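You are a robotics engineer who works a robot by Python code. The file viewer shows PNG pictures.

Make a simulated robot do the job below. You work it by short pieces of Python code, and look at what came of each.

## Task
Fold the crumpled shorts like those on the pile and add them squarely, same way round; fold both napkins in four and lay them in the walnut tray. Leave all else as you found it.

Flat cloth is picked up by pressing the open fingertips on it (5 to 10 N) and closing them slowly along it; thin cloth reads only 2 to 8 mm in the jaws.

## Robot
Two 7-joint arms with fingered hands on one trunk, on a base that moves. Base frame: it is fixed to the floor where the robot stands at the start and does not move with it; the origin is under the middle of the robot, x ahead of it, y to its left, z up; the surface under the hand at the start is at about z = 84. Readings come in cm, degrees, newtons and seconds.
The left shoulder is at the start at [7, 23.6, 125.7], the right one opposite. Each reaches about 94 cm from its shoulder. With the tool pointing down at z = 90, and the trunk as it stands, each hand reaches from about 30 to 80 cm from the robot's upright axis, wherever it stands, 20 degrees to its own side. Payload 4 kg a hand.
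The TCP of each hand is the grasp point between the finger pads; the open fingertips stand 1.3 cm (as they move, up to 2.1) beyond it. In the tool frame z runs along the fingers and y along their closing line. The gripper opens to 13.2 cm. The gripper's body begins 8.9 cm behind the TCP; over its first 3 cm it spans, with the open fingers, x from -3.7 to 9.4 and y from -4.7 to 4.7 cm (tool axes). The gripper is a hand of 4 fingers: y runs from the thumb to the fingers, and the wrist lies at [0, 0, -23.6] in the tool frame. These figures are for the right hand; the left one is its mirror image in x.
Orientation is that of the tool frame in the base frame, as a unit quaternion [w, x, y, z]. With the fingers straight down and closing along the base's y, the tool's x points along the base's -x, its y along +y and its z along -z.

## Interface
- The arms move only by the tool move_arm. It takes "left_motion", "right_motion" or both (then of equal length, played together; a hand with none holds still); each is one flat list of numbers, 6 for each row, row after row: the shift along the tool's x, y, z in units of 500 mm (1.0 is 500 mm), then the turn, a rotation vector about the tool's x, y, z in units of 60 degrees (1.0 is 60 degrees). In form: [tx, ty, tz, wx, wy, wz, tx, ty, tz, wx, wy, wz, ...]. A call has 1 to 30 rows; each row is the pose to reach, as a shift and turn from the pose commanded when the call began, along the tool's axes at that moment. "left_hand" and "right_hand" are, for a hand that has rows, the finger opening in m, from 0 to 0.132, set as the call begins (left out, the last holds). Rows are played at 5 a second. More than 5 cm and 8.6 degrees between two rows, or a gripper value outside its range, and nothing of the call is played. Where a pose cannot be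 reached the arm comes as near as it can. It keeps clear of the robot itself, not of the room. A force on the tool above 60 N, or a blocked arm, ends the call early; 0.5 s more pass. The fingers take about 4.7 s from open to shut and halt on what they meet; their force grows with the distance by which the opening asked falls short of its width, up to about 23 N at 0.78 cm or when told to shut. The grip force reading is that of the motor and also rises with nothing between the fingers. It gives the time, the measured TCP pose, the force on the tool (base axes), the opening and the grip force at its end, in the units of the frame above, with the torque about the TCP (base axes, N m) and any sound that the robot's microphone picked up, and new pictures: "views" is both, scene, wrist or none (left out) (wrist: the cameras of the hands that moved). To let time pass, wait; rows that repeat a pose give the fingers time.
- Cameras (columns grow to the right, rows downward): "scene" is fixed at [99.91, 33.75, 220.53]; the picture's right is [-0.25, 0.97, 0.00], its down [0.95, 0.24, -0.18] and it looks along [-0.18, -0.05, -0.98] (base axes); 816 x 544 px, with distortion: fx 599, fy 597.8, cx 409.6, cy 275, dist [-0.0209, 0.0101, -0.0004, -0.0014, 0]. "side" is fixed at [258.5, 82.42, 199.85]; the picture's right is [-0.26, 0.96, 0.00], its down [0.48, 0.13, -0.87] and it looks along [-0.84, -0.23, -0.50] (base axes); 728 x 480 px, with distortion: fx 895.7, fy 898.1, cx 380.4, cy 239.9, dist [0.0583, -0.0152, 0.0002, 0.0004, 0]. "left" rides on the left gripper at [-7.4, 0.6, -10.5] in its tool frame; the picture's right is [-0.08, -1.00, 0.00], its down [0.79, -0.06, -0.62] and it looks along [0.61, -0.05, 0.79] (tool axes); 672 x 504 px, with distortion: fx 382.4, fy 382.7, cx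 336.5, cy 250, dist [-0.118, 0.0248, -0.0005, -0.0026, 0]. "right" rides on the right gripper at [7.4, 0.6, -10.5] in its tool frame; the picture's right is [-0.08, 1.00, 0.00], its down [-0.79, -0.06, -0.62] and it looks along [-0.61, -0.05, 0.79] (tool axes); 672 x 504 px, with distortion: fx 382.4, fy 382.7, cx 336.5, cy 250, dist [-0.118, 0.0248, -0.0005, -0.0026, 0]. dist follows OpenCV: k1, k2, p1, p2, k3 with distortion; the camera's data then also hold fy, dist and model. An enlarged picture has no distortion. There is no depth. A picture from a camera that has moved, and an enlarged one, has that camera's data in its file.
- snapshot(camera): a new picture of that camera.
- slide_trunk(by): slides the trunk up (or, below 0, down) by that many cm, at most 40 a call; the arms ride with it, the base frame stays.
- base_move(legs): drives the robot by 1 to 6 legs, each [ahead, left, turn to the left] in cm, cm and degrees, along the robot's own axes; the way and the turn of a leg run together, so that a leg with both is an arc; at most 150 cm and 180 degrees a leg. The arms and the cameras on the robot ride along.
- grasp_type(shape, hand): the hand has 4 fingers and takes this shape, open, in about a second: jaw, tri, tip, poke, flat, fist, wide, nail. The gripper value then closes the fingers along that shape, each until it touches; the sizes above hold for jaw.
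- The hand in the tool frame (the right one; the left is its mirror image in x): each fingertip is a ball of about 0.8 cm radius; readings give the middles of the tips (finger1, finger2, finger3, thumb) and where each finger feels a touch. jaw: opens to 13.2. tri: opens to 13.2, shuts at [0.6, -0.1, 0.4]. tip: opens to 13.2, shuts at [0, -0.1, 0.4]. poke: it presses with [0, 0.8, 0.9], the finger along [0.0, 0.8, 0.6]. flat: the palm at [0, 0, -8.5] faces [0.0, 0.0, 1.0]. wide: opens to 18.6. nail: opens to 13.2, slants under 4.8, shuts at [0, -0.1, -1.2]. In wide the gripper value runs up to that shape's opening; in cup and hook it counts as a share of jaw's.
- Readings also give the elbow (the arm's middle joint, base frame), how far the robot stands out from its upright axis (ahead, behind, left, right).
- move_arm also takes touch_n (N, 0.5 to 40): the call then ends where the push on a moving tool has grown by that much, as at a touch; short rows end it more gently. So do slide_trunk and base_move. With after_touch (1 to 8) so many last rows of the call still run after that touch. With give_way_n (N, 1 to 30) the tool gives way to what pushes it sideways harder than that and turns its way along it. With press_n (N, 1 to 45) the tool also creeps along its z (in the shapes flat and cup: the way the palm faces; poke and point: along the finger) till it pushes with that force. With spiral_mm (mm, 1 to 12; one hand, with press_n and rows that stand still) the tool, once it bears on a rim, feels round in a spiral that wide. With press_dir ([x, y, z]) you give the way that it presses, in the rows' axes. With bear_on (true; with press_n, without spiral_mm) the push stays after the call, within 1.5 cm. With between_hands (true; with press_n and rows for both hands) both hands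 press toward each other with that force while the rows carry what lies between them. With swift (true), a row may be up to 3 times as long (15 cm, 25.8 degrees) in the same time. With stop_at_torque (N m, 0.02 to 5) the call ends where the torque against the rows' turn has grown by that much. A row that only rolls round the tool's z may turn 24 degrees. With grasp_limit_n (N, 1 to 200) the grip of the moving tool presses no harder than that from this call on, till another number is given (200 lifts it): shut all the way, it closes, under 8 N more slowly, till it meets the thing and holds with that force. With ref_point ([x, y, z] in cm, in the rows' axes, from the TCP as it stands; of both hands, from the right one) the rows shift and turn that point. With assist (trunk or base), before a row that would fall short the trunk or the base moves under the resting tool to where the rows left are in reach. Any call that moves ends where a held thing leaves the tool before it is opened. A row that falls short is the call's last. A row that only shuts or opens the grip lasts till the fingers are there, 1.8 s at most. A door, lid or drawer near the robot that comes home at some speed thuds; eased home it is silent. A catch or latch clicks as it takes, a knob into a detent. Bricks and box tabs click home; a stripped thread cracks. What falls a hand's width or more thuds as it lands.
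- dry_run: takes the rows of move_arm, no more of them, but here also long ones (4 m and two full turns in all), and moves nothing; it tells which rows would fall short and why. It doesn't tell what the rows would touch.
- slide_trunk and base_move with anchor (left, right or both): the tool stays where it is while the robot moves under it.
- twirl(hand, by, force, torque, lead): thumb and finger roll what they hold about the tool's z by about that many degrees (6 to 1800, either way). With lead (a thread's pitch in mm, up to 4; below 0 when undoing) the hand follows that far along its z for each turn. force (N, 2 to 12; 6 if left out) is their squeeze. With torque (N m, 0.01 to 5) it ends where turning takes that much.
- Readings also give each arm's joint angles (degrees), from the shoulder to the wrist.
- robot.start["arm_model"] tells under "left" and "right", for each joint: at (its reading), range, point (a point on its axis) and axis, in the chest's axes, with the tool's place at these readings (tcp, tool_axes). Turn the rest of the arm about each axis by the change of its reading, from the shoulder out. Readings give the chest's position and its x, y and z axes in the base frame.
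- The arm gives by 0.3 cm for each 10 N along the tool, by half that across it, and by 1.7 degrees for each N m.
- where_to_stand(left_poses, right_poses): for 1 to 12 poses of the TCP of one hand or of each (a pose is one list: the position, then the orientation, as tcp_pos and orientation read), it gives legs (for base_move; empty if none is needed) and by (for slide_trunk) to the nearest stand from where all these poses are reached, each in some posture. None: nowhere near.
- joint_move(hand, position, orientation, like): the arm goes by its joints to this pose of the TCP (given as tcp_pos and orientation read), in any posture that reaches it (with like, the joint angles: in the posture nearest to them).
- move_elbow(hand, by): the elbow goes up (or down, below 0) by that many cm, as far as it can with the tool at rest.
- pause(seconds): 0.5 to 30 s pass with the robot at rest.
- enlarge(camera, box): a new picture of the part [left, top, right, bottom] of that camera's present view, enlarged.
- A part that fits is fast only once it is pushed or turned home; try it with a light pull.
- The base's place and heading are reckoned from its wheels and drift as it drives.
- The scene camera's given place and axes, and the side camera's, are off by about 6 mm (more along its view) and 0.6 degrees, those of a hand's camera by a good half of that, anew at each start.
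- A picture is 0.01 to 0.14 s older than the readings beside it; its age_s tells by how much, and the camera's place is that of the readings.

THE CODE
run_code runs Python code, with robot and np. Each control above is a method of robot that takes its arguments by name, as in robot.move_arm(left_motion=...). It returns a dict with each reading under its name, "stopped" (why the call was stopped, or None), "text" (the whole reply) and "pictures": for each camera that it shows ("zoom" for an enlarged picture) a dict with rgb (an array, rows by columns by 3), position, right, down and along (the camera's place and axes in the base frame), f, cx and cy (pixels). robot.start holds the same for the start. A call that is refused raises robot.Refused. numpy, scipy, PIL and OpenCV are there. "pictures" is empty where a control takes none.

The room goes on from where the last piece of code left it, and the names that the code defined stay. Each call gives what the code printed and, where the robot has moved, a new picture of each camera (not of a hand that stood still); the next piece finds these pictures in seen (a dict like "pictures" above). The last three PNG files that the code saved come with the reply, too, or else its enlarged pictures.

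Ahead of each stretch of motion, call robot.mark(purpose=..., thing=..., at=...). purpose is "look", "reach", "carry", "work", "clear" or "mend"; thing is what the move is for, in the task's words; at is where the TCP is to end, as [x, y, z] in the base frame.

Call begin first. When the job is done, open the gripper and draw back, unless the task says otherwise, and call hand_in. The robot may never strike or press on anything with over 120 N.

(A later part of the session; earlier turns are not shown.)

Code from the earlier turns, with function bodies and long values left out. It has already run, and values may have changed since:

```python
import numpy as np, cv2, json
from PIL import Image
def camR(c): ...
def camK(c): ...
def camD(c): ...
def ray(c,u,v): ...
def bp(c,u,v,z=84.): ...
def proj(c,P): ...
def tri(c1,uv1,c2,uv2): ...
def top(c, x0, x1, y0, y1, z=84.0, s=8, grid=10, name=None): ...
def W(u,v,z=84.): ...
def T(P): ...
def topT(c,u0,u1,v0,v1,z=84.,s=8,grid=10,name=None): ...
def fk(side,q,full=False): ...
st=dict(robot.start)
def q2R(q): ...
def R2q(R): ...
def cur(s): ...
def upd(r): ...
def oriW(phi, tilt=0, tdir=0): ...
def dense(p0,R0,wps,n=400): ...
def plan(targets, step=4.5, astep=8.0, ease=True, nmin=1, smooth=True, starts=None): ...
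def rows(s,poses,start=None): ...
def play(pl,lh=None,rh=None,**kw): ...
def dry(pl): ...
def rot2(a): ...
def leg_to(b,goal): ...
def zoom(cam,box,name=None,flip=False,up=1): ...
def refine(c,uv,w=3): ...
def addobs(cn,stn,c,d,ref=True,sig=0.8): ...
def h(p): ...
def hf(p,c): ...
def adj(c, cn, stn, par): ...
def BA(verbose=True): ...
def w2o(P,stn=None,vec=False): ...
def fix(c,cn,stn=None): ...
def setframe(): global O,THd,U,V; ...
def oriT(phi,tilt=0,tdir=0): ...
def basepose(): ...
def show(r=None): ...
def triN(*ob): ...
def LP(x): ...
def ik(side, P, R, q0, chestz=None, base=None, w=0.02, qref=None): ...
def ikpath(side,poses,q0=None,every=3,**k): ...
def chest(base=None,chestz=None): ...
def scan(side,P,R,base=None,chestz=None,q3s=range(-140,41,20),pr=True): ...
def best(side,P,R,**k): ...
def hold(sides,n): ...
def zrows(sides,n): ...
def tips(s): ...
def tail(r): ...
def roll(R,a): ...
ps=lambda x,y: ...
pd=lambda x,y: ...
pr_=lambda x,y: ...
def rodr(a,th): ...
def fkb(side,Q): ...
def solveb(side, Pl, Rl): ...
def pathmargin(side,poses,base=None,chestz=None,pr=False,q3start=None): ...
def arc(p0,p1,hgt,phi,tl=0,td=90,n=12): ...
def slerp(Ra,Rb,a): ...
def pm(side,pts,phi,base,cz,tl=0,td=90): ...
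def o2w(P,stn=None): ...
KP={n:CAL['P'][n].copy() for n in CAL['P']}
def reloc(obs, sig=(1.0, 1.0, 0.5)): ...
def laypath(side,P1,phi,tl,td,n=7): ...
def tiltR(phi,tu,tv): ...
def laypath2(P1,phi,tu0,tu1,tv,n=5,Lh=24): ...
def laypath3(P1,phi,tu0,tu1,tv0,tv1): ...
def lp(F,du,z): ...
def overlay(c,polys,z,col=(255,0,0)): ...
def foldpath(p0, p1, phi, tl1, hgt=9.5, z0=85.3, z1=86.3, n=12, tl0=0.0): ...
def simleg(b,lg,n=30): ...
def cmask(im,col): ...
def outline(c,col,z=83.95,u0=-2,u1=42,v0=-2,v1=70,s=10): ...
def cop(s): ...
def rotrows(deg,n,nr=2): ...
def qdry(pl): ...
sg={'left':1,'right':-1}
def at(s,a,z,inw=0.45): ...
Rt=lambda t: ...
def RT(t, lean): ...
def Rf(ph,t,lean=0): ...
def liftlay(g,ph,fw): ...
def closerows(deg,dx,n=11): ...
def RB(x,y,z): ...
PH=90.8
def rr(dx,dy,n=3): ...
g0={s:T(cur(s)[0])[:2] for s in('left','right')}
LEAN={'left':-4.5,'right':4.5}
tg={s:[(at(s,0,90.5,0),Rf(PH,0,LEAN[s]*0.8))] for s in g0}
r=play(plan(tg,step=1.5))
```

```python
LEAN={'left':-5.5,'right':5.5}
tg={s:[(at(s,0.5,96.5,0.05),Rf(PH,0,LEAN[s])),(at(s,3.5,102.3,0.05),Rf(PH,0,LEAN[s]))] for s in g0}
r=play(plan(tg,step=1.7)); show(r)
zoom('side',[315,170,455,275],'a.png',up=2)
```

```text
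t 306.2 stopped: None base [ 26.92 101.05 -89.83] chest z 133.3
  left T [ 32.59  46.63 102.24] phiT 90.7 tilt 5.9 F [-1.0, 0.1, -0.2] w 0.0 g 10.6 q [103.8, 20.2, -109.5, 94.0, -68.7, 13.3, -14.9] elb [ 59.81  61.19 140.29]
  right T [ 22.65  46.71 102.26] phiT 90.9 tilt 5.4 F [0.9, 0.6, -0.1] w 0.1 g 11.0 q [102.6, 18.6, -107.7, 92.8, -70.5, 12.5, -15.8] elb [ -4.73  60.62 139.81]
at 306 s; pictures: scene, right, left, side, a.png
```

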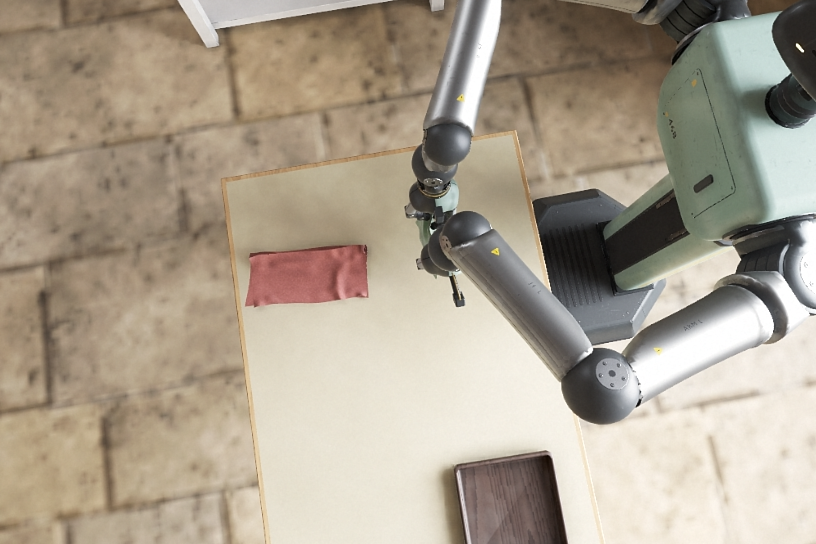

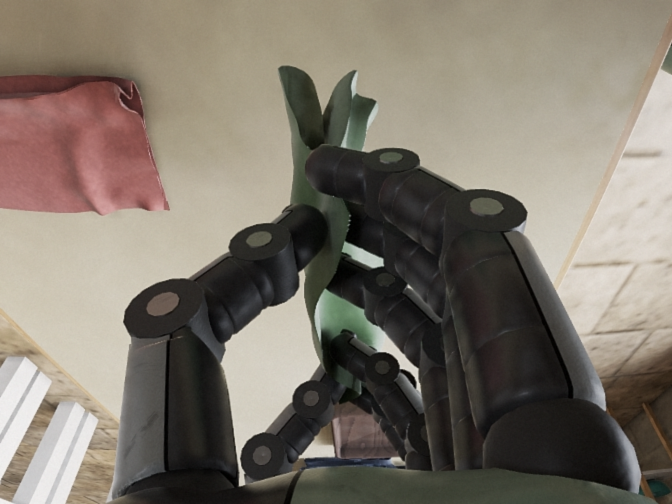

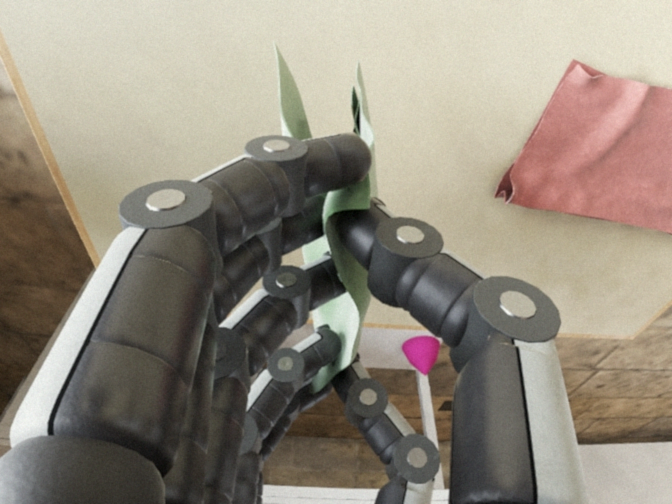

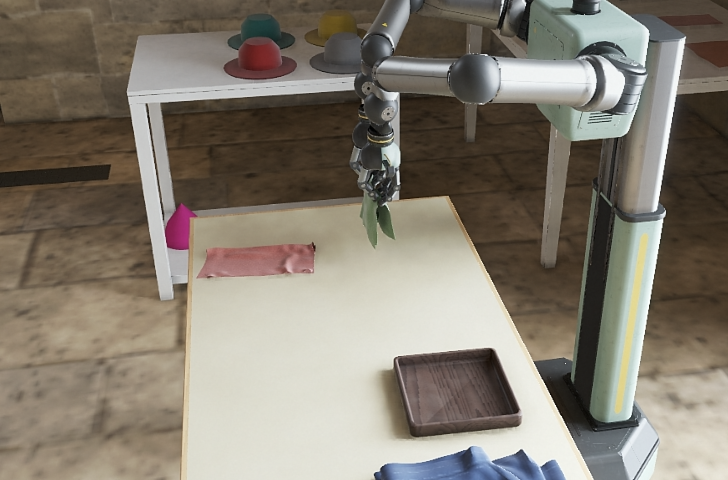

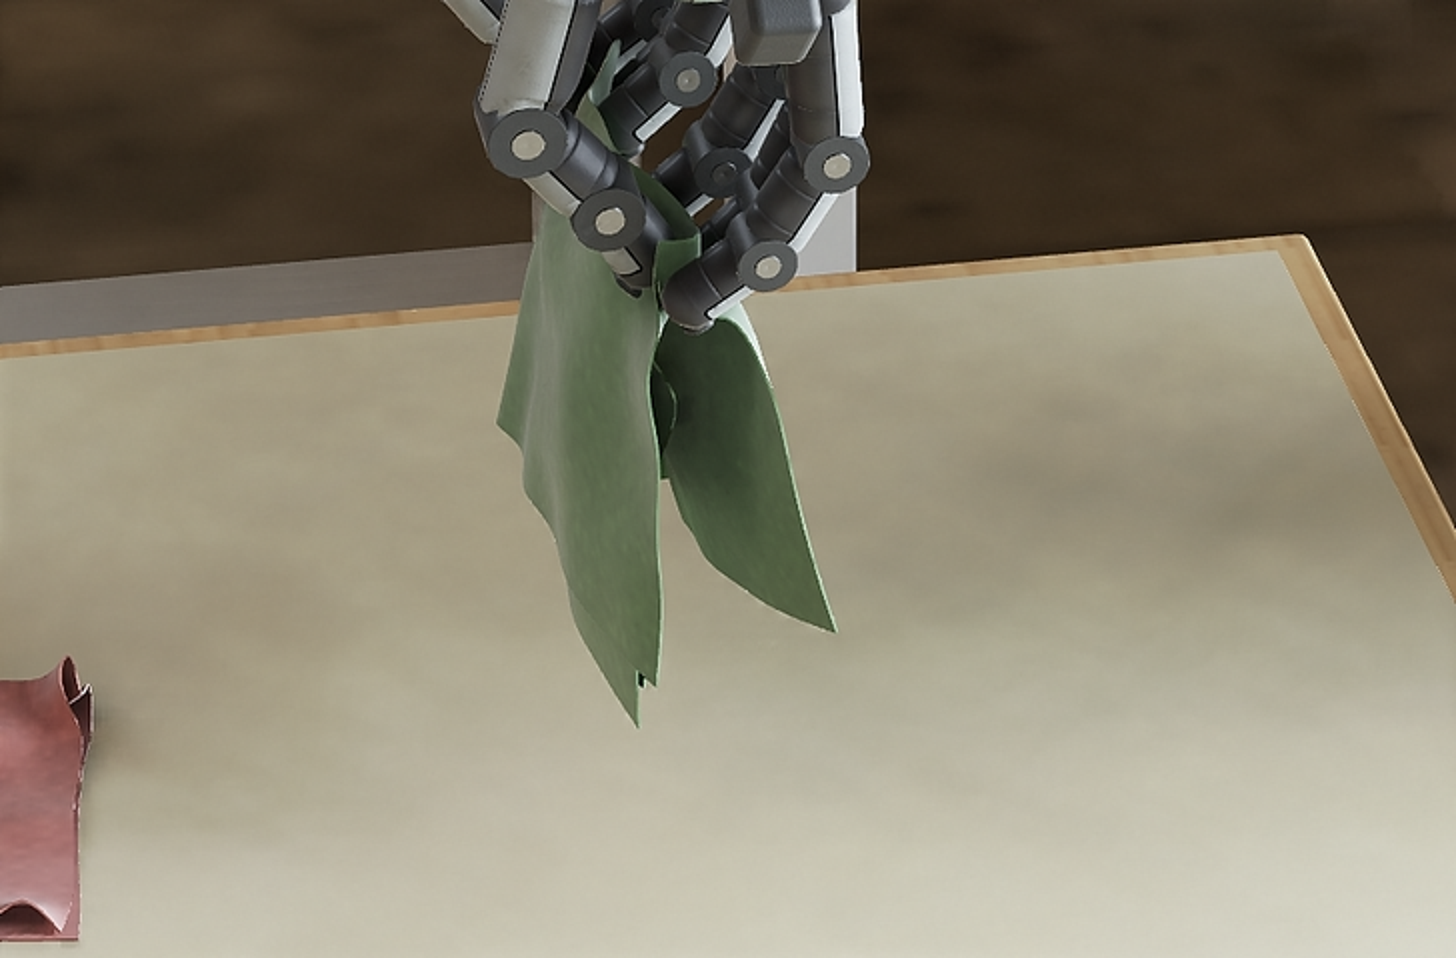

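```python
zt=zoom('side',[380,338,535,445],'a.png',up=2); zc=zoom('scene',[440,438,590,544],'b.png',up=2); print(zt['rgb'].shape,zc['rgb'].shape)
i1=topT(fix(zt,'side'),70,100,38,68,87.3,20,5); i2=topT(fix(zc,'scene'),70,100,38,68,87.3,20,5); Image.fromarray(np.hstack([i1,i2])).save('c.png')
```

```text
(479, 728, 3) (542, 816, 3)
at 307 s; pictures: a.png, b.png, c.png
```

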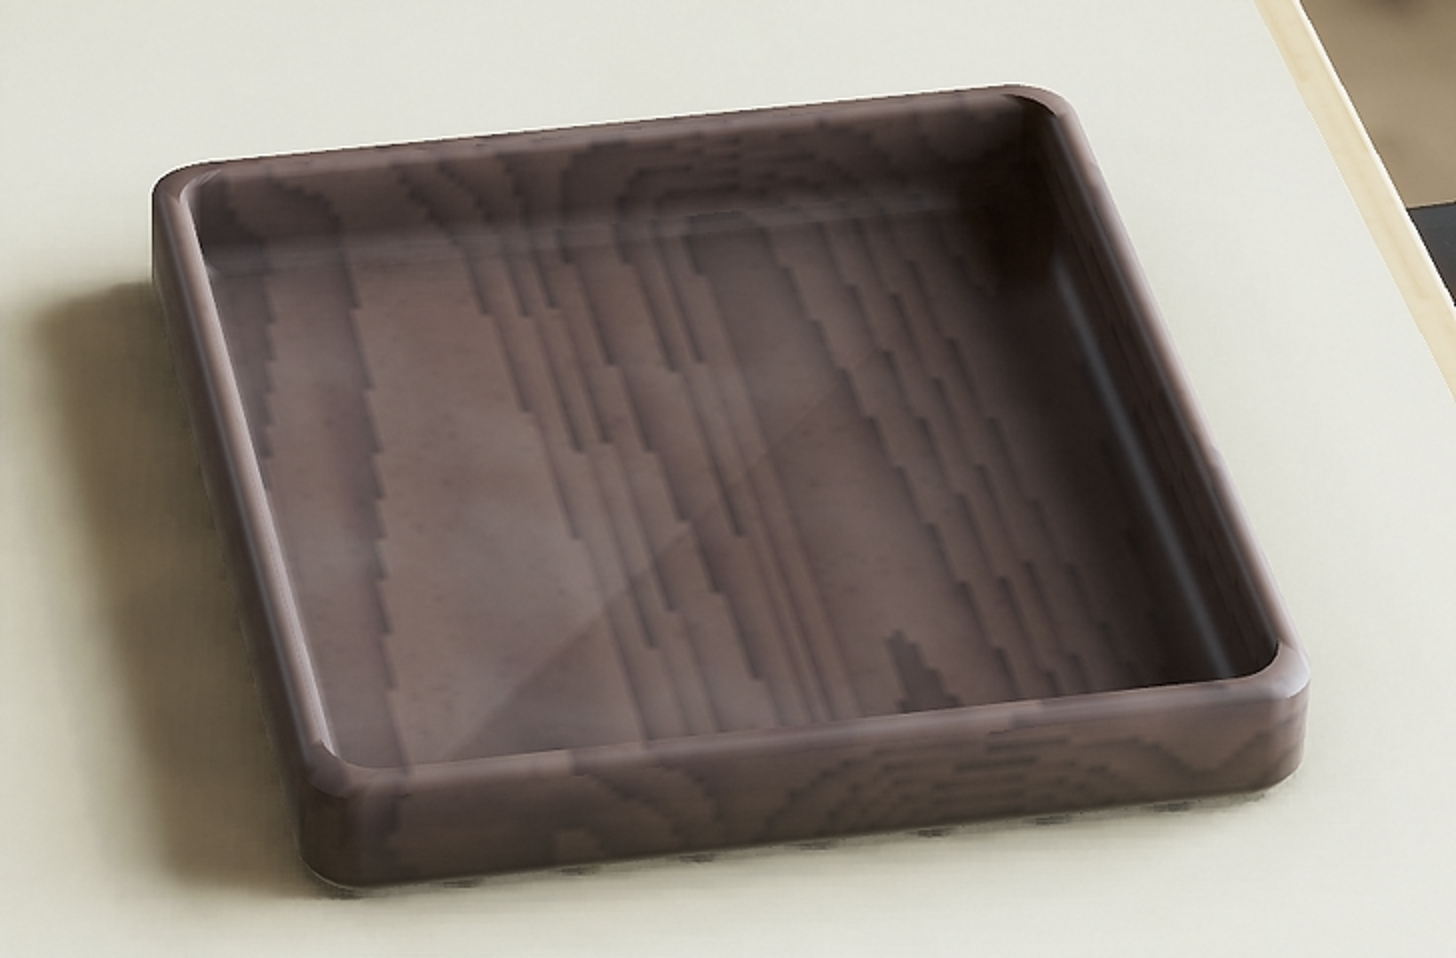

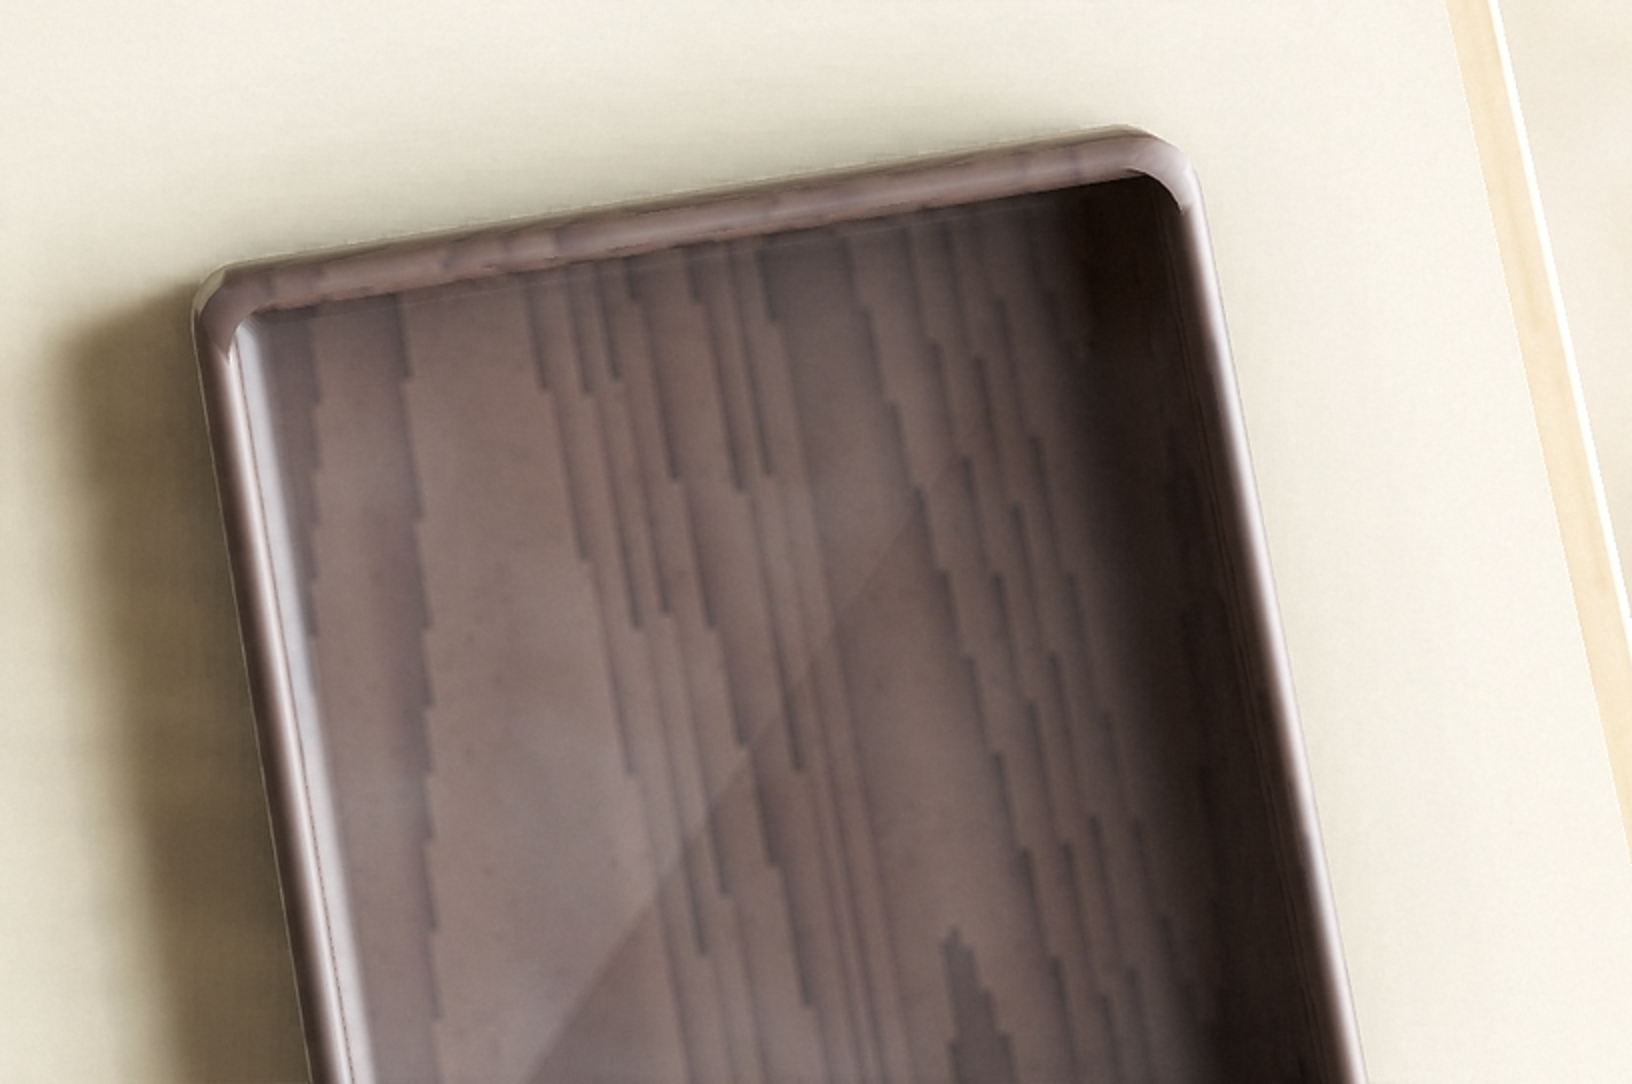

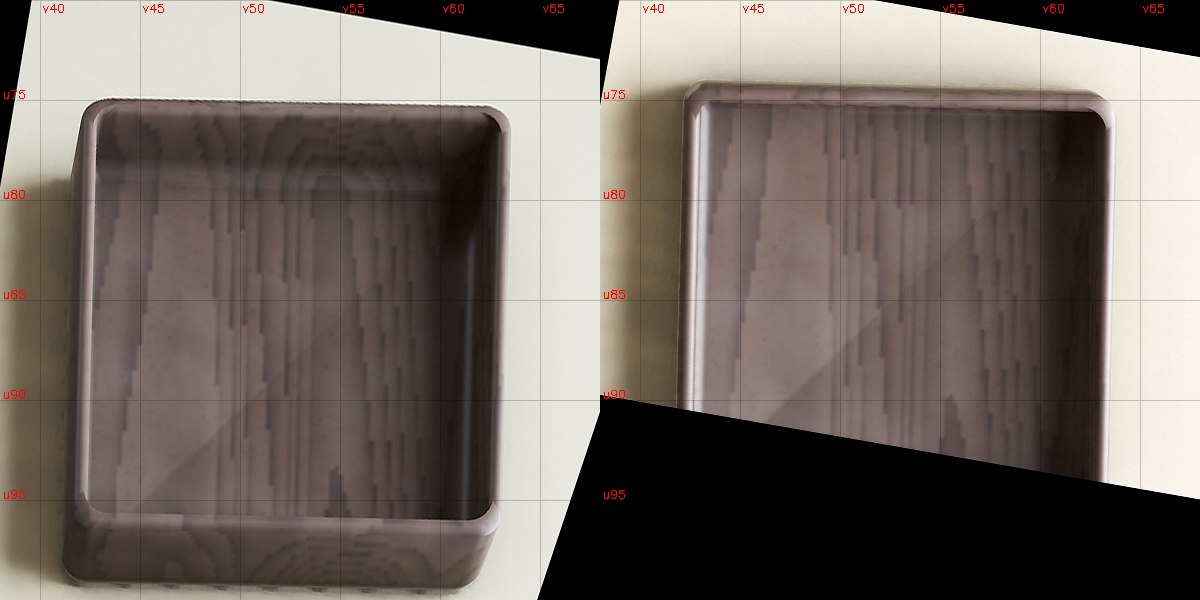

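```python
a_=fix(zt,'side'); b_=fix(zc,'scene')
TR={}
for k,(p,q) in {'f1':((893,631),(953,929)),'f2':((741,535),(799,770)),'f3':((580,451),(636,629)),'f4':((654,647),(703,958)),'r1':((1058,115),(1183,208)),'r2':((183,195),(229,358))}.items():
    P,e=triN((a_,h(p)),(b_,h(q))); print(k,P,e); KP['t'+k]=o2w(W(*P))
# hanging ends of the green napkin
sdz=zoom('side',[315,170,455,275]); cs=fix(sdz,'side'); cl=fix(seen['left'],'left'); cr=fix(seen['right'],'right')
print('flared',triN((cs,h((835,632))),(cl,(275,42))))
print('long',triN((cs,h((638,727))),(cl,(359,63))), 'short',triN((cs,h((657,686))),(cl,(354,86))))
print('closed far',triN((cs,h((497,422))),(cr,(280,68))),'closed near',triN((cs,h((665,478))),(cr,(357,71))))
```

```text
f1 [90.36 55.77 84.69] [0.13 0.13]
f2 [86.68 53.27 84.66] [0.07 0.07]
f3 [83.27 50.43 84.67] [0.05 0.05]
f4 [90.02 50.49 84.73] [0.06 0.06]
r1 [76.39 63.28 87.15] [0.1 0.1]
r2 [75.91 42.8  87.22] [0.01 0.01]
flared (array([35.15, 50.26, 91.59]), array([0.18, 0.18]))
long (array([33.37, 45.51, 88.13]), array([0.09, 0.09])) short (array([32.27, 45.95, 88.79]), array([0.18, 0.18]))
closed far (array([20.63, 43.68, 90.8 ]), array([0.09, 0.09])) closed near (array([21.67, 48.08, 89.15]), array([0.08, 0.08]))
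at 307 s; pictures: 394_zoom.png
```

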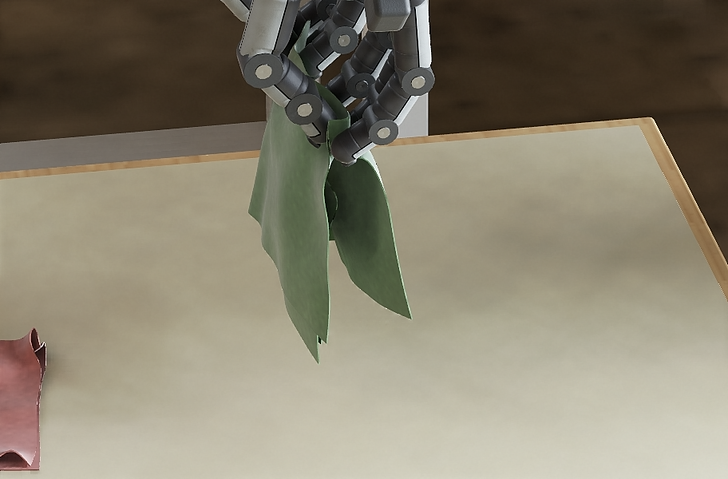

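```python
TC=np.array([85.2,52.8]); TH=-91.3; tn=np.array([np.cos(np.radians(TH)),np.sin(np.radians(TH))]); tl_=np.array([-tn[1],tn[0]])
def tr(s,v,z,t,sp=9.95,lean=6.0,du=0):   # v along the tray's centre line
    p=TC+(TC[1]-v)*tn+(sg[s]*sp/2+du)*tl_
    return (W(p[0],p[1],z),Rf(TH+180,t,-sg[s]*lean))
ks=[(37.5,102,0),(37.5,98.8,0),(42,98,2),(47,95,6),(52,90.8,11),(57.6,87,16)]
for bv in(92,94,96):
    o=[]
    for s in sg:
        w=[tr(s,*k) for k in ks]; p=plan({s:w[1:]},starts={s:w[0]})[s]; o.append(int(pathmargin(s,[w[0]]+p,base=(86.1,bv,TH),pr=(bv==94 and s=='left'))))
    print(bv,o)
```

```text
92 [16, 16]
    [ 90.  37. 102.] [ 109.   15. -120.   89.  -59.   20.  -15.] m 25 [115.  53. 143.]
    [ 90.  37. 100.] [ 106.   15. -120.   88.  -59.   18.  -16.] m 25 [115.  53. 142.]
    [90. 40. 98.] [ 105.   17. -120.   95.  -57.   13.  -12.] m 27 [116.  53. 141.]
    [90. 44. 97.] [ 105.   19. -120.  104.  -56.    6.   -6.] m 27 [117.  53. 141.]
    [90. 47. 95.] [ 103.   21. -120.  111.  -56.   -3.   -2.] m 27 [118.  53. 139.]
    [90. 50. 93.] [  99.   21. -120.  117.  -57.  -13.    2.] m 27 [118.  53. 137.]
    [90. 53. 90.] [  93.   20. -120.  121.  -58.  -24.    6.] m 23 [118.  53. 134.]
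    [90. 56. 88.] [  87.   19. -120.  124.  -61.  -34.   10.] m 20 [117.  53. 130.]
    [90. 57. 87.] [  84.   18. -120.  126.  -64.  -39.   13.] m 18 [117.  53. 128.]
94 [18, 18]
96 [20, 21]
at 307 s; pictures: none, as the robot has not moved
```

```python
b0=np.array(basepose()); l=leg_to(b0,np.array([85.6,94.0,TH])); print(np.round(l,1))
robot.mark(purpose='carry',thing='green napkin',at=LP(tr('right',57.6,87,16)[0]))
r=upd(robot.base_move(legs=[l])); tail(r); show(r)
zoom('side',[320,270,520,440],'a.png',up=2)
```

```text
[ 6.5 58.8 -1.5]
t 311.1 stopped: None base [ 86.82  93.83 -91.33] chest z 133.3
  left T [ 90.98  39.39 102.25] phiT 89.0 tilt 5.9 F [-1.1, -0.1, 0.0] w 0.0 g 10.4 q [103.8, 20.1, -109.4, 94.0, -68.7, 13.3, -14.9] elb [118.57  53.17 140.29]
  right T [ 81.04  39.81 102.19] phiT 89.2 tilt 5.4 F [1.0, 0.6, 0.2] w 0.1 g 10.9 q [102.6, 18.7, -107.7, 92.9, -70.5, 12.5, -15.8] elb [ 54.06  54.63 139.81]
at 311 s; pictures: scene, right, left, side, a.png
```

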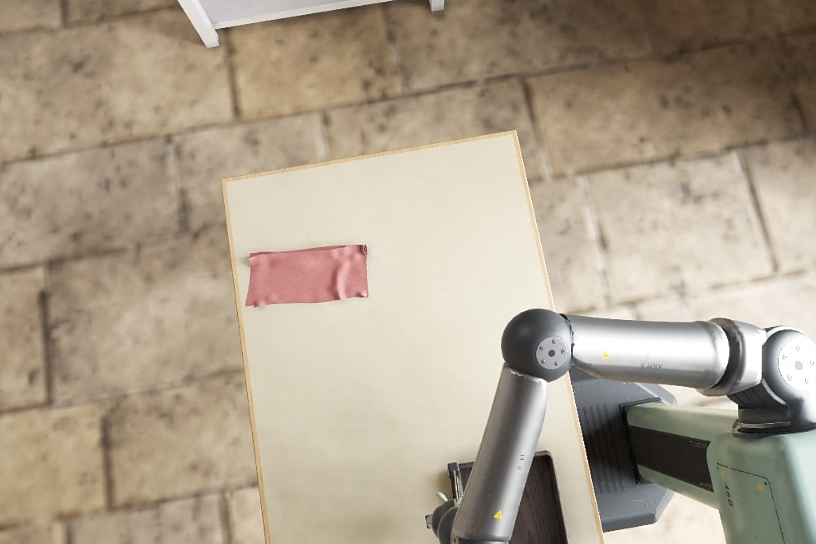

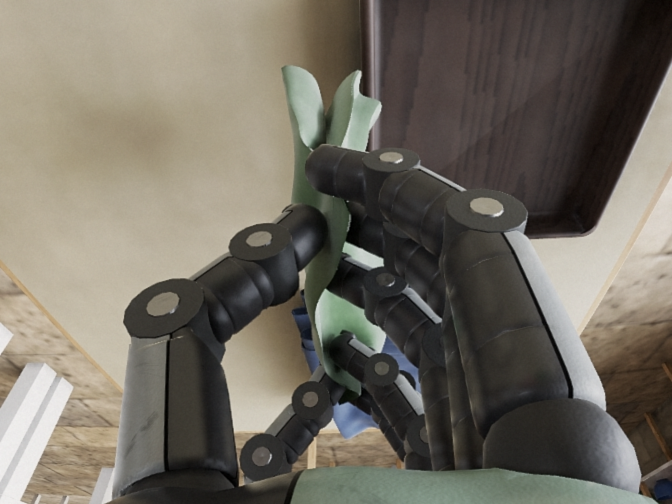

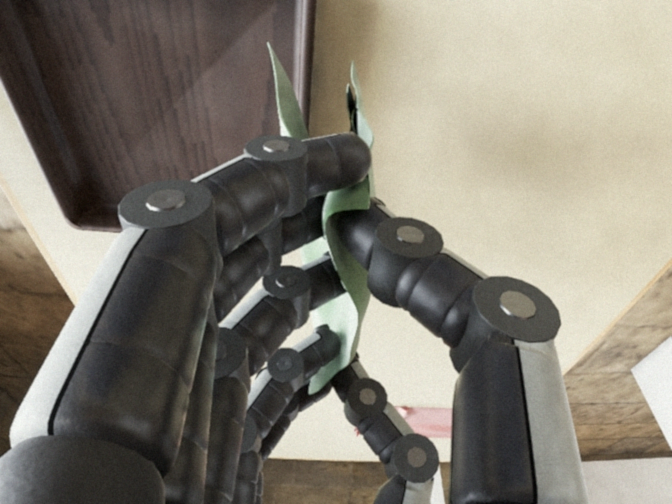

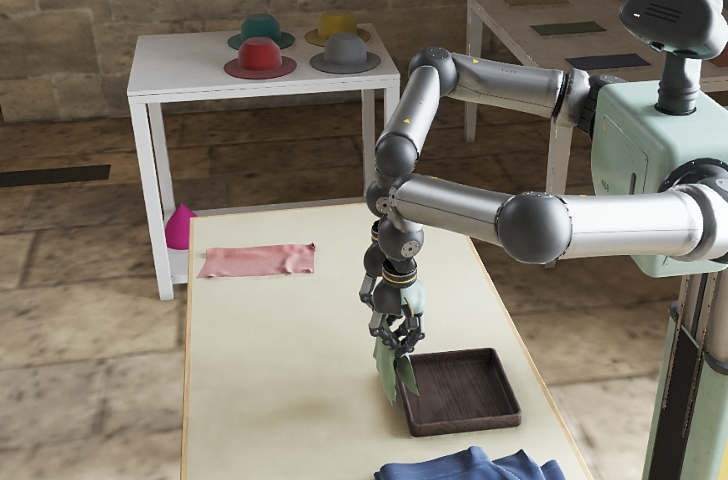

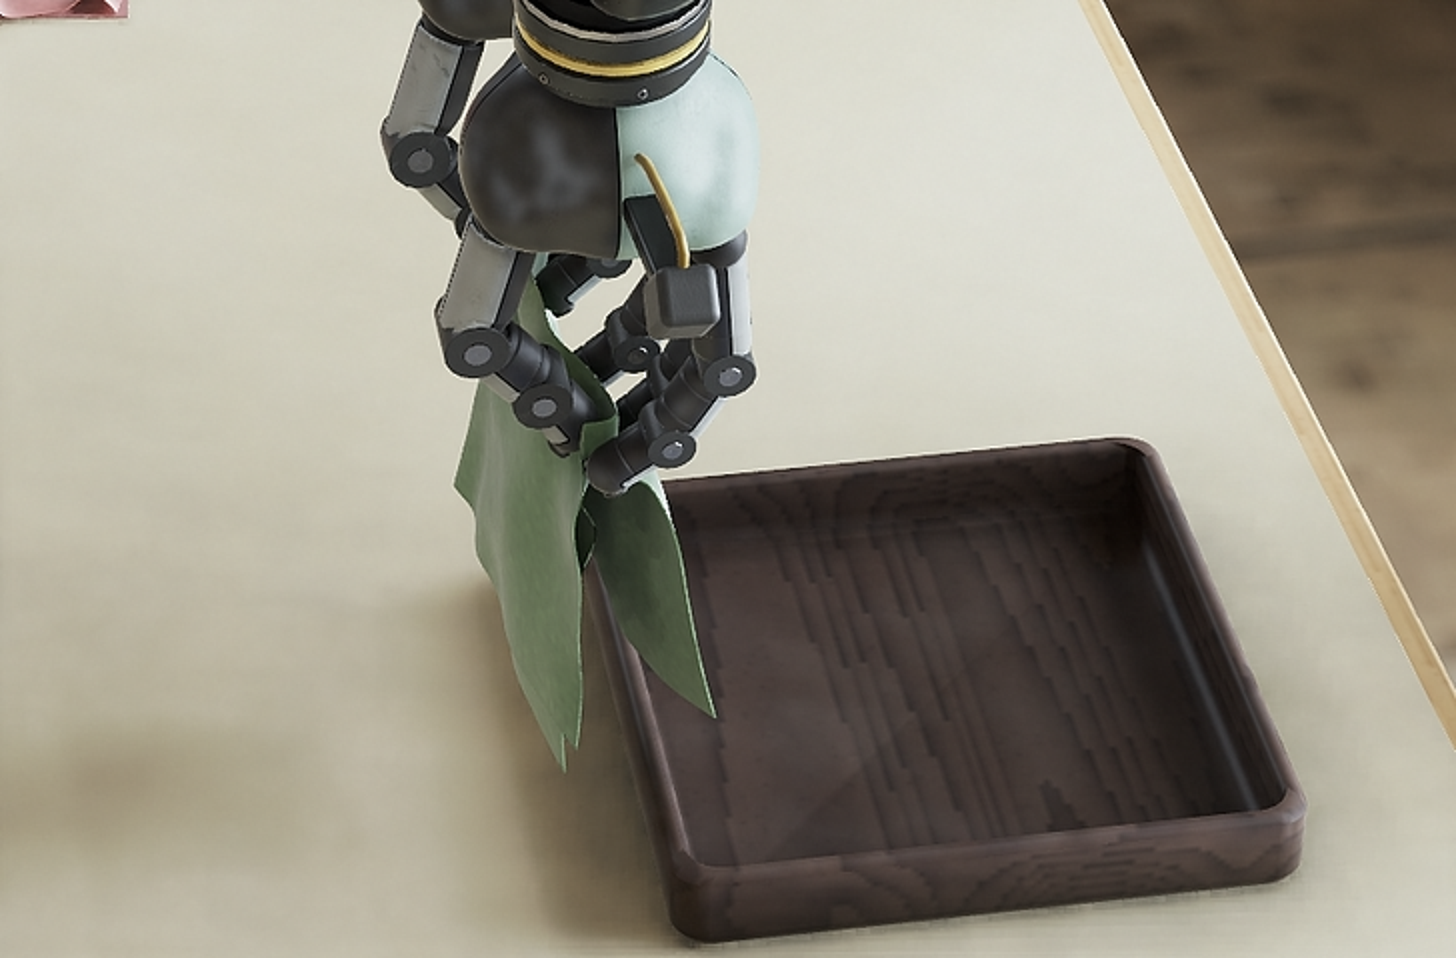

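```python
zl=zoom('left',[0,0,336,252]); zr=zoom('right',[336,0,672,252])
def gam(im): return (255*(im/255.)**0.55).astype(np.uint8)
Image.fromarray(np.hstack([gam(zl['rgb']),gam(zr['rgb'])])).save('a.png')
i1=topT(fix(seen['left'],'left'),70,100,38,74,87.2,18,5); i2=topT(fix(seen['right'],'right'),70,100,38,74,87.2,18,5); Image.fromarray(gam(np.hstack([i1,i2]))).save('b.png')
for k in('tf1','tf2','tf3','tf4','tr1'): print(k,proj(fix(zl,'left'),[w2o(KP[k])]).round(0),proj(fix(zr,'right'),[w2o(KP[k])]).round(0)+[672,0])
```

```text
tf1 [[235. 134.]] [[1026.  345.]]
tf2 [[334. 237.]] [[990. 276.]]
tf3 [[421. 317.]] [[937. 203.]]
tf4 [[383. 154.]] [[914. 350.]]
tr1 [[165. 455.]] [[1449.  -53.]]
at 312 s; pictures: a.png, b.png
```

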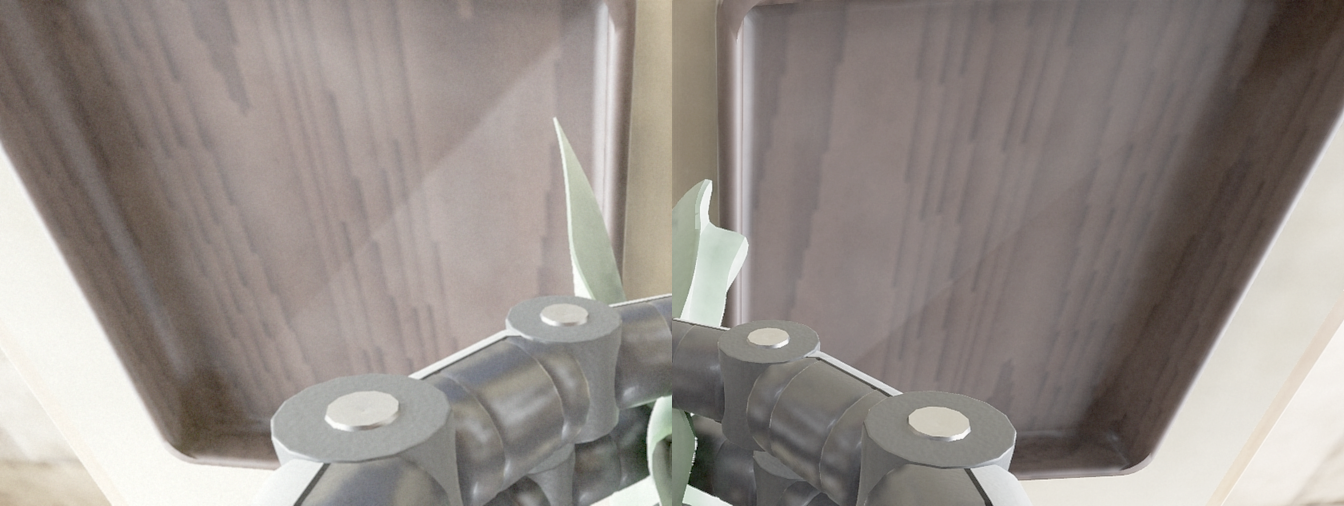

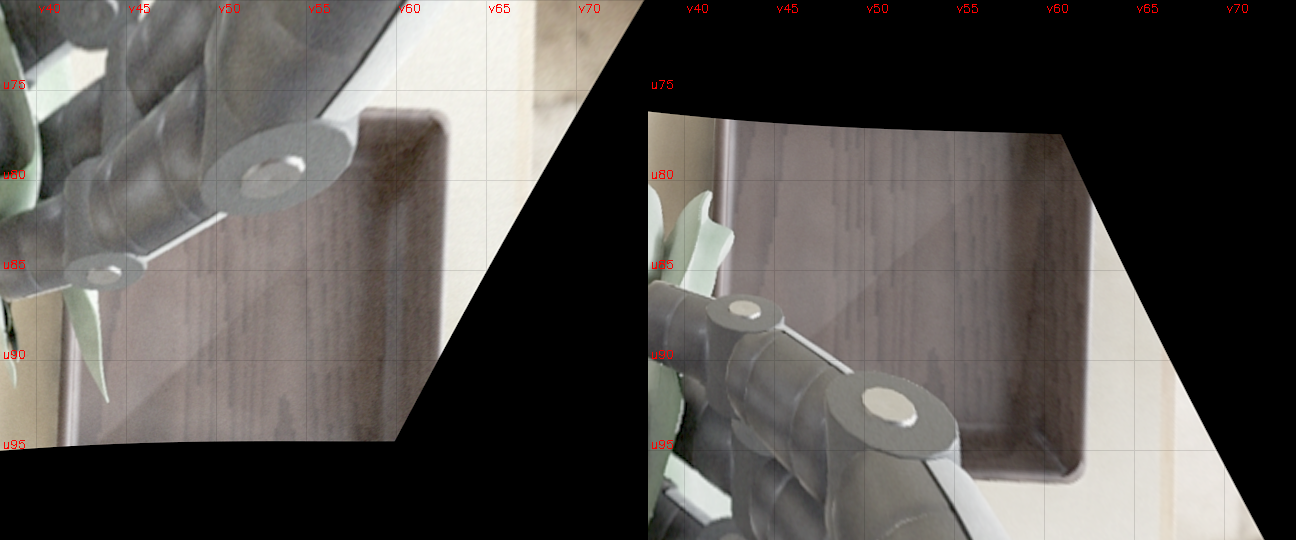

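```python
obs=[('left',zl,'tf1',(247,109)),('left',zl,'tf4',(387,118)),('left',zl,'tf2',(341,196)),('left',zl,'tf3',(425,283)),('right',zr,'tf1',(339,352)),('right',zr,'tf3',(251,218))]
reloc(obs,sig=(2,2,1.0)); show()
i1=topT(fix(seen['left'],'left'),70,100,38,74,87.2,18,5); i2=topT(fix(seen['right'],'right'),70,100,38,74,87.2,18,5); Image.fromarray(gam(np.hstack([i1,i2]))).save('b.png')
print(triN((fix(zl,'left'),(247,109)),(fix(zr,'right'),(339,352))),triN((fix(zl,'left'),(425,283)),(fix(zr,'right'),(251,218))))
```

```text
reloc change [-0.88  0.26 -0.49] res cm [-0.05 -0.24  0.12  0.18  0.64  0.11  0.46  0.35 -0.63 -0.36 -0.53 -0.06]
t 311.1 stopped: None base [ 86.14  94.43 -91.82] chest z 133.3
  left T [ 89.83  39.96 102.25] phiT 88.6 tilt 5.9 F [-1.1, -0.1, 0.0] w 0.0 g 10.4 q [103.8, 20.1, -109.4, 94.0, -68.7, 13.3, -14.9] elb [117.53  53.5  140.29]
  right T [ 79.89  40.47 102.19] phiT 88.7 tilt 5.4 F [1.0, 0.6, 0.2] w 0.1 g 10.9 q [102.6, 18.7, -107.7, 92.9, -70.5, 12.5, -15.8] elb [ 53.03  55.51 139.81]
(array([90.03, 55.98, 84.08]), array([0.05, 0.05])) (array([83.24, 50.98, 83.52]), array([0., 0.]))
at 312 s; pictures: b.png
```

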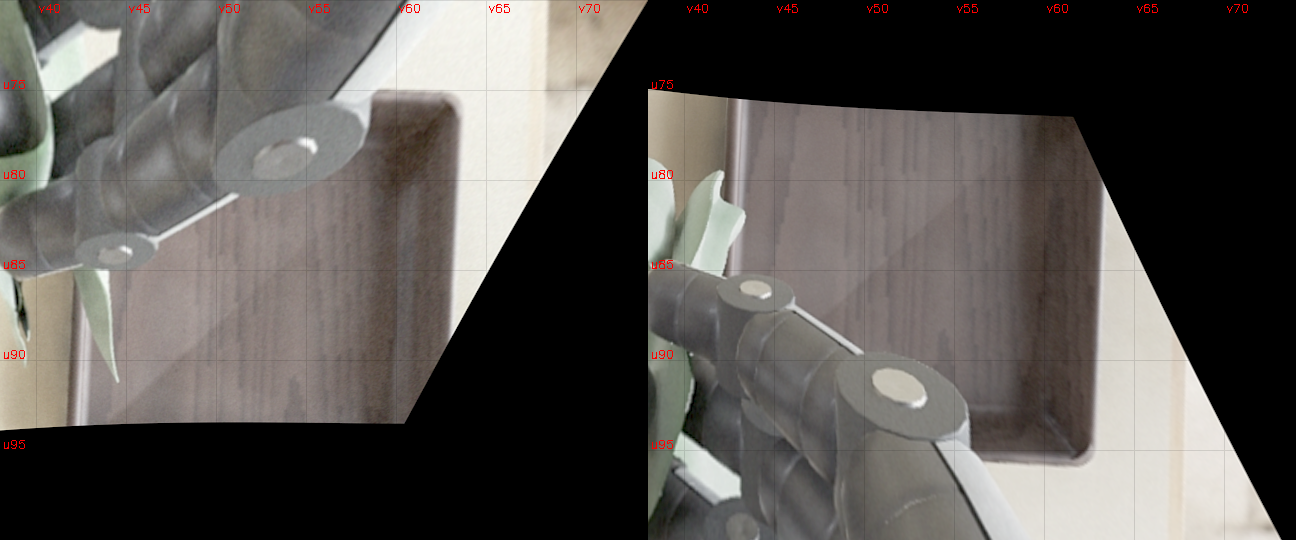

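```python
TC=np.array([85.3,52.75]); TH=-91.8; tn=np.array([np.cos(np.radians(TH)),np.sin(np.radians(TH))]); tl_=np.array([-tn[1],tn[0]])
ks=[(37.3,100.3,0),(37.0,98.4,0),(37.8,97.1,0),(40.5,96.6,1),(44,95.7,3),(48,93.6,7)]
tg={s:[tr(s,*k) for k in ks] for s in sg}
pl=plan(tg,step=1.3); print(len(pl['left']),qdry(pl)[:40])
r=play(pl); show(r)
zoom('side',[345,300,535,445],'a.png',up=2)
```

```text
15 every row is in reach
left fingertips at
t 315.9 stopped: None base [ 86.14  94.43 -91.82] chest z 133.23
  left T [90.13 47.82 93.61] phiT 88.6 tilt 9.1 F [-1.5, -0.6, 0.2] w 0.0 g 11.2 q [95.7, 23.7, -113.3, 112.7, -62.1, -9.8, -3.0] elb [119.75  53.4  135.31]
  right T [80.14 48.21 93.59] phiT 88.0 tilt 9.1 F [1.0, 0.5, 0.3] w 0.1 g 10.3 q [94.4, 22.3, -111.6, 111.8, -63.7, -10.4, -3.1] elb [ 50.83  55.63 134.71]
at 316 s; pictures: scene, right, left, side, a.png
```

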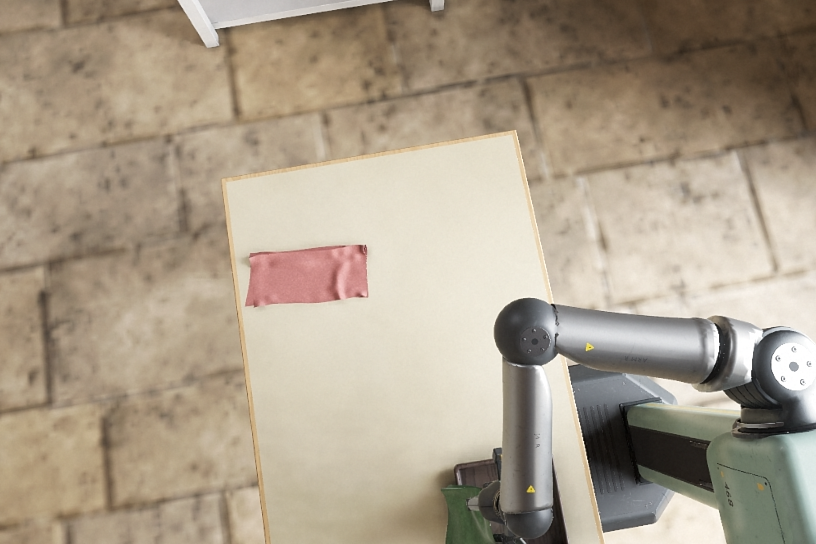

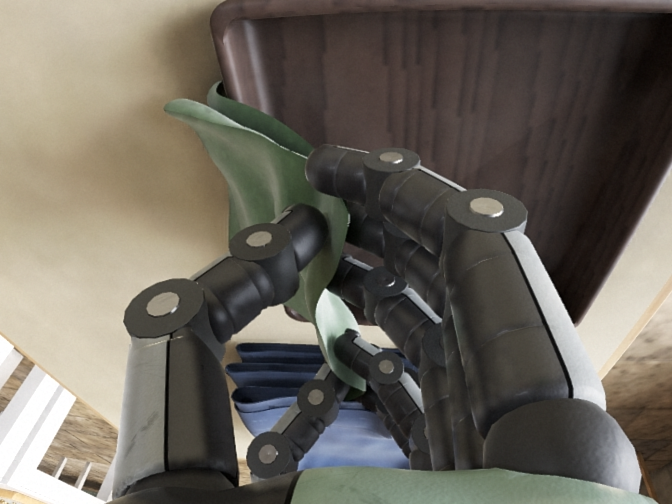

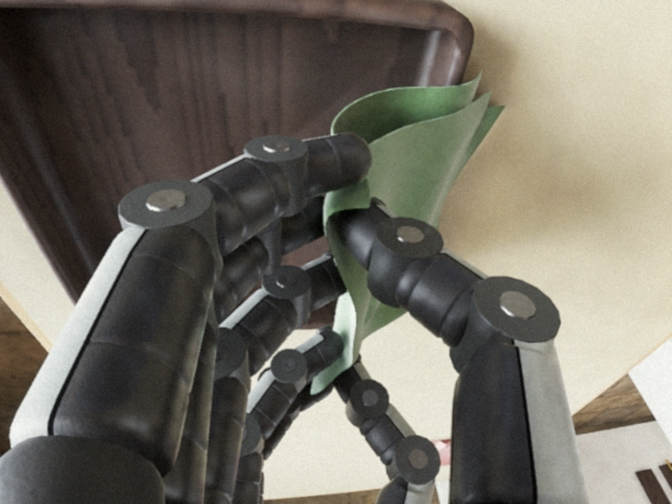

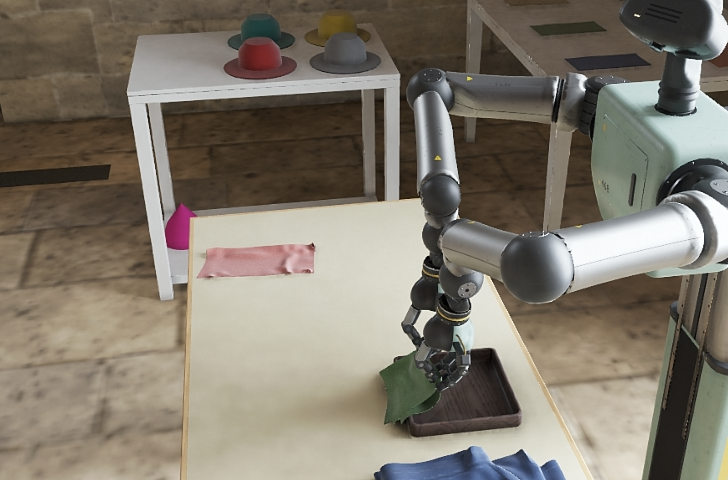

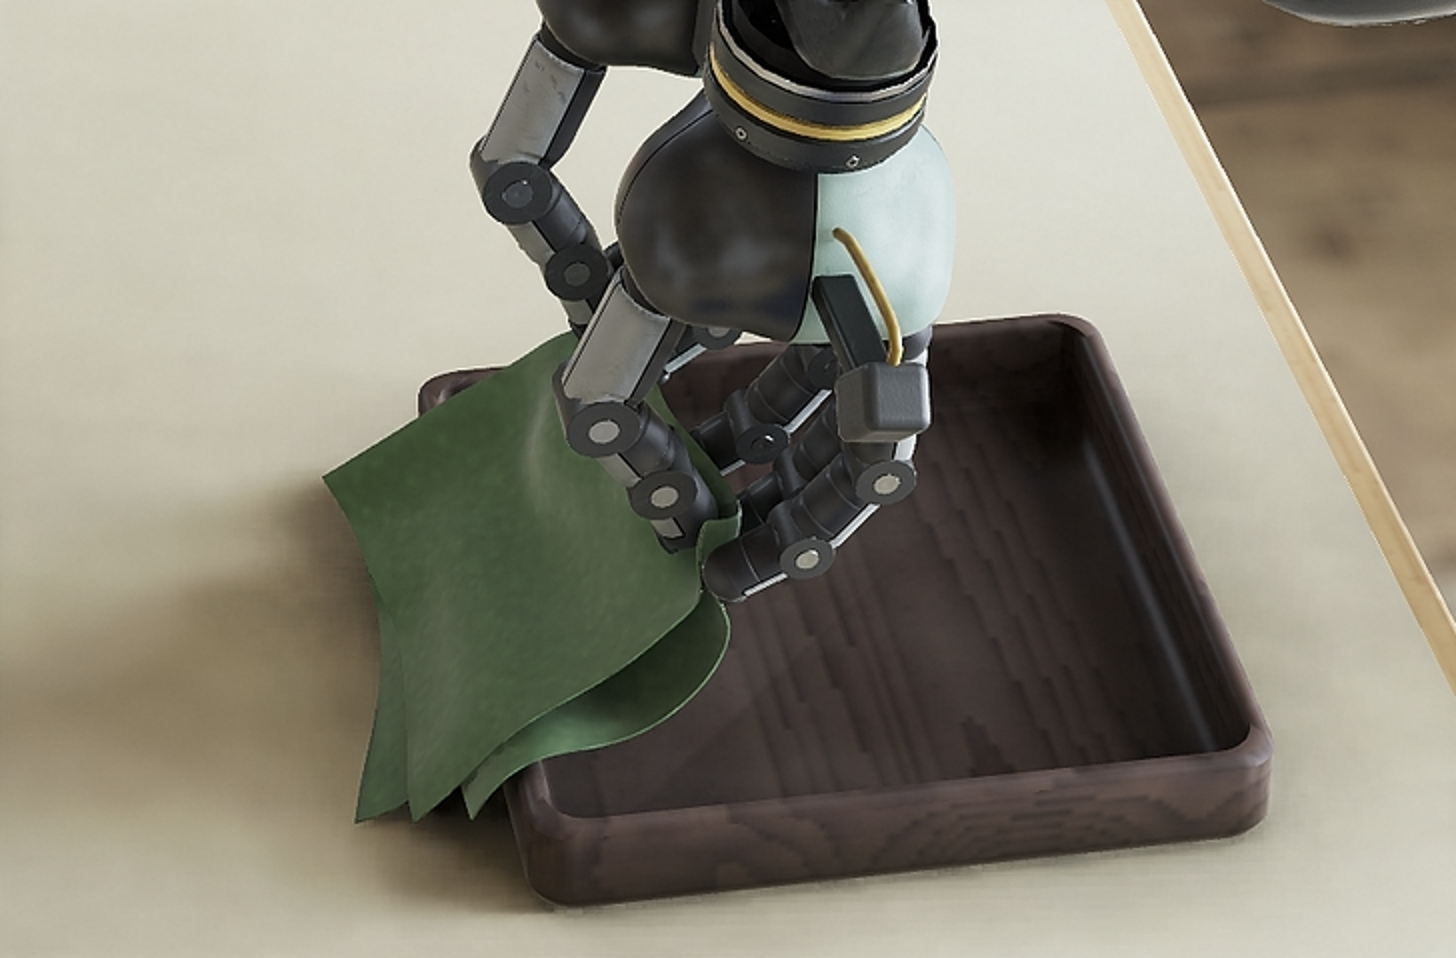

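```python
ks=[(52.5,90.8,11),(57.7,87.2,16)]
tg={s:[tr(s,*k) for k in ks] for s in sg}
pl=plan(tg,step=1.3); print(len(pl['left']),qdry(pl)[:40])
r=play(pl); show(r)
zoom('side',[375,325,545,445],'a.png',up=2)
i1=topT(fix(robot.snapshot(camera='left')['pictures']['left'],'left'),70,100,38,68,84.6,18,5); i2=topT(fix(robot.snapshot(camera='right')['pictures']['right'],'right'),70,100,38,68,84.6,18,5); Image.fromarray(gam(np.hstack([i1,i2]))).save('b.png')
```

```text
10 every row is in reach
left fingertips at
t 318.5 stopped: None base [ 86.14  94.43 -91.82] chest z 133.25
  left T [90.45 57.56 87.2 ] phiT 88.9 tilt 17.4 F [-1.6, -0.6, 0.5] w 0.0 g 11.0 q [86.3, 17.4, -121.7, 126.4, -62.9, -39.2, 14.5] elb [116.22  52.63 129.5 ]
  right T [80.49 57.87 87.22] phiT 87.2 tilt 17.2 F [1.1, 0.6, 0.2] w 0.1 g 11.2 q [85.3, 16.3, -120.0, 125.4, -64.3, -38.7, 14.6] elb [ 54.15  54.84 129.  ]
at 318 s; pictures: scene, right, left, side, a.png, b.png
```

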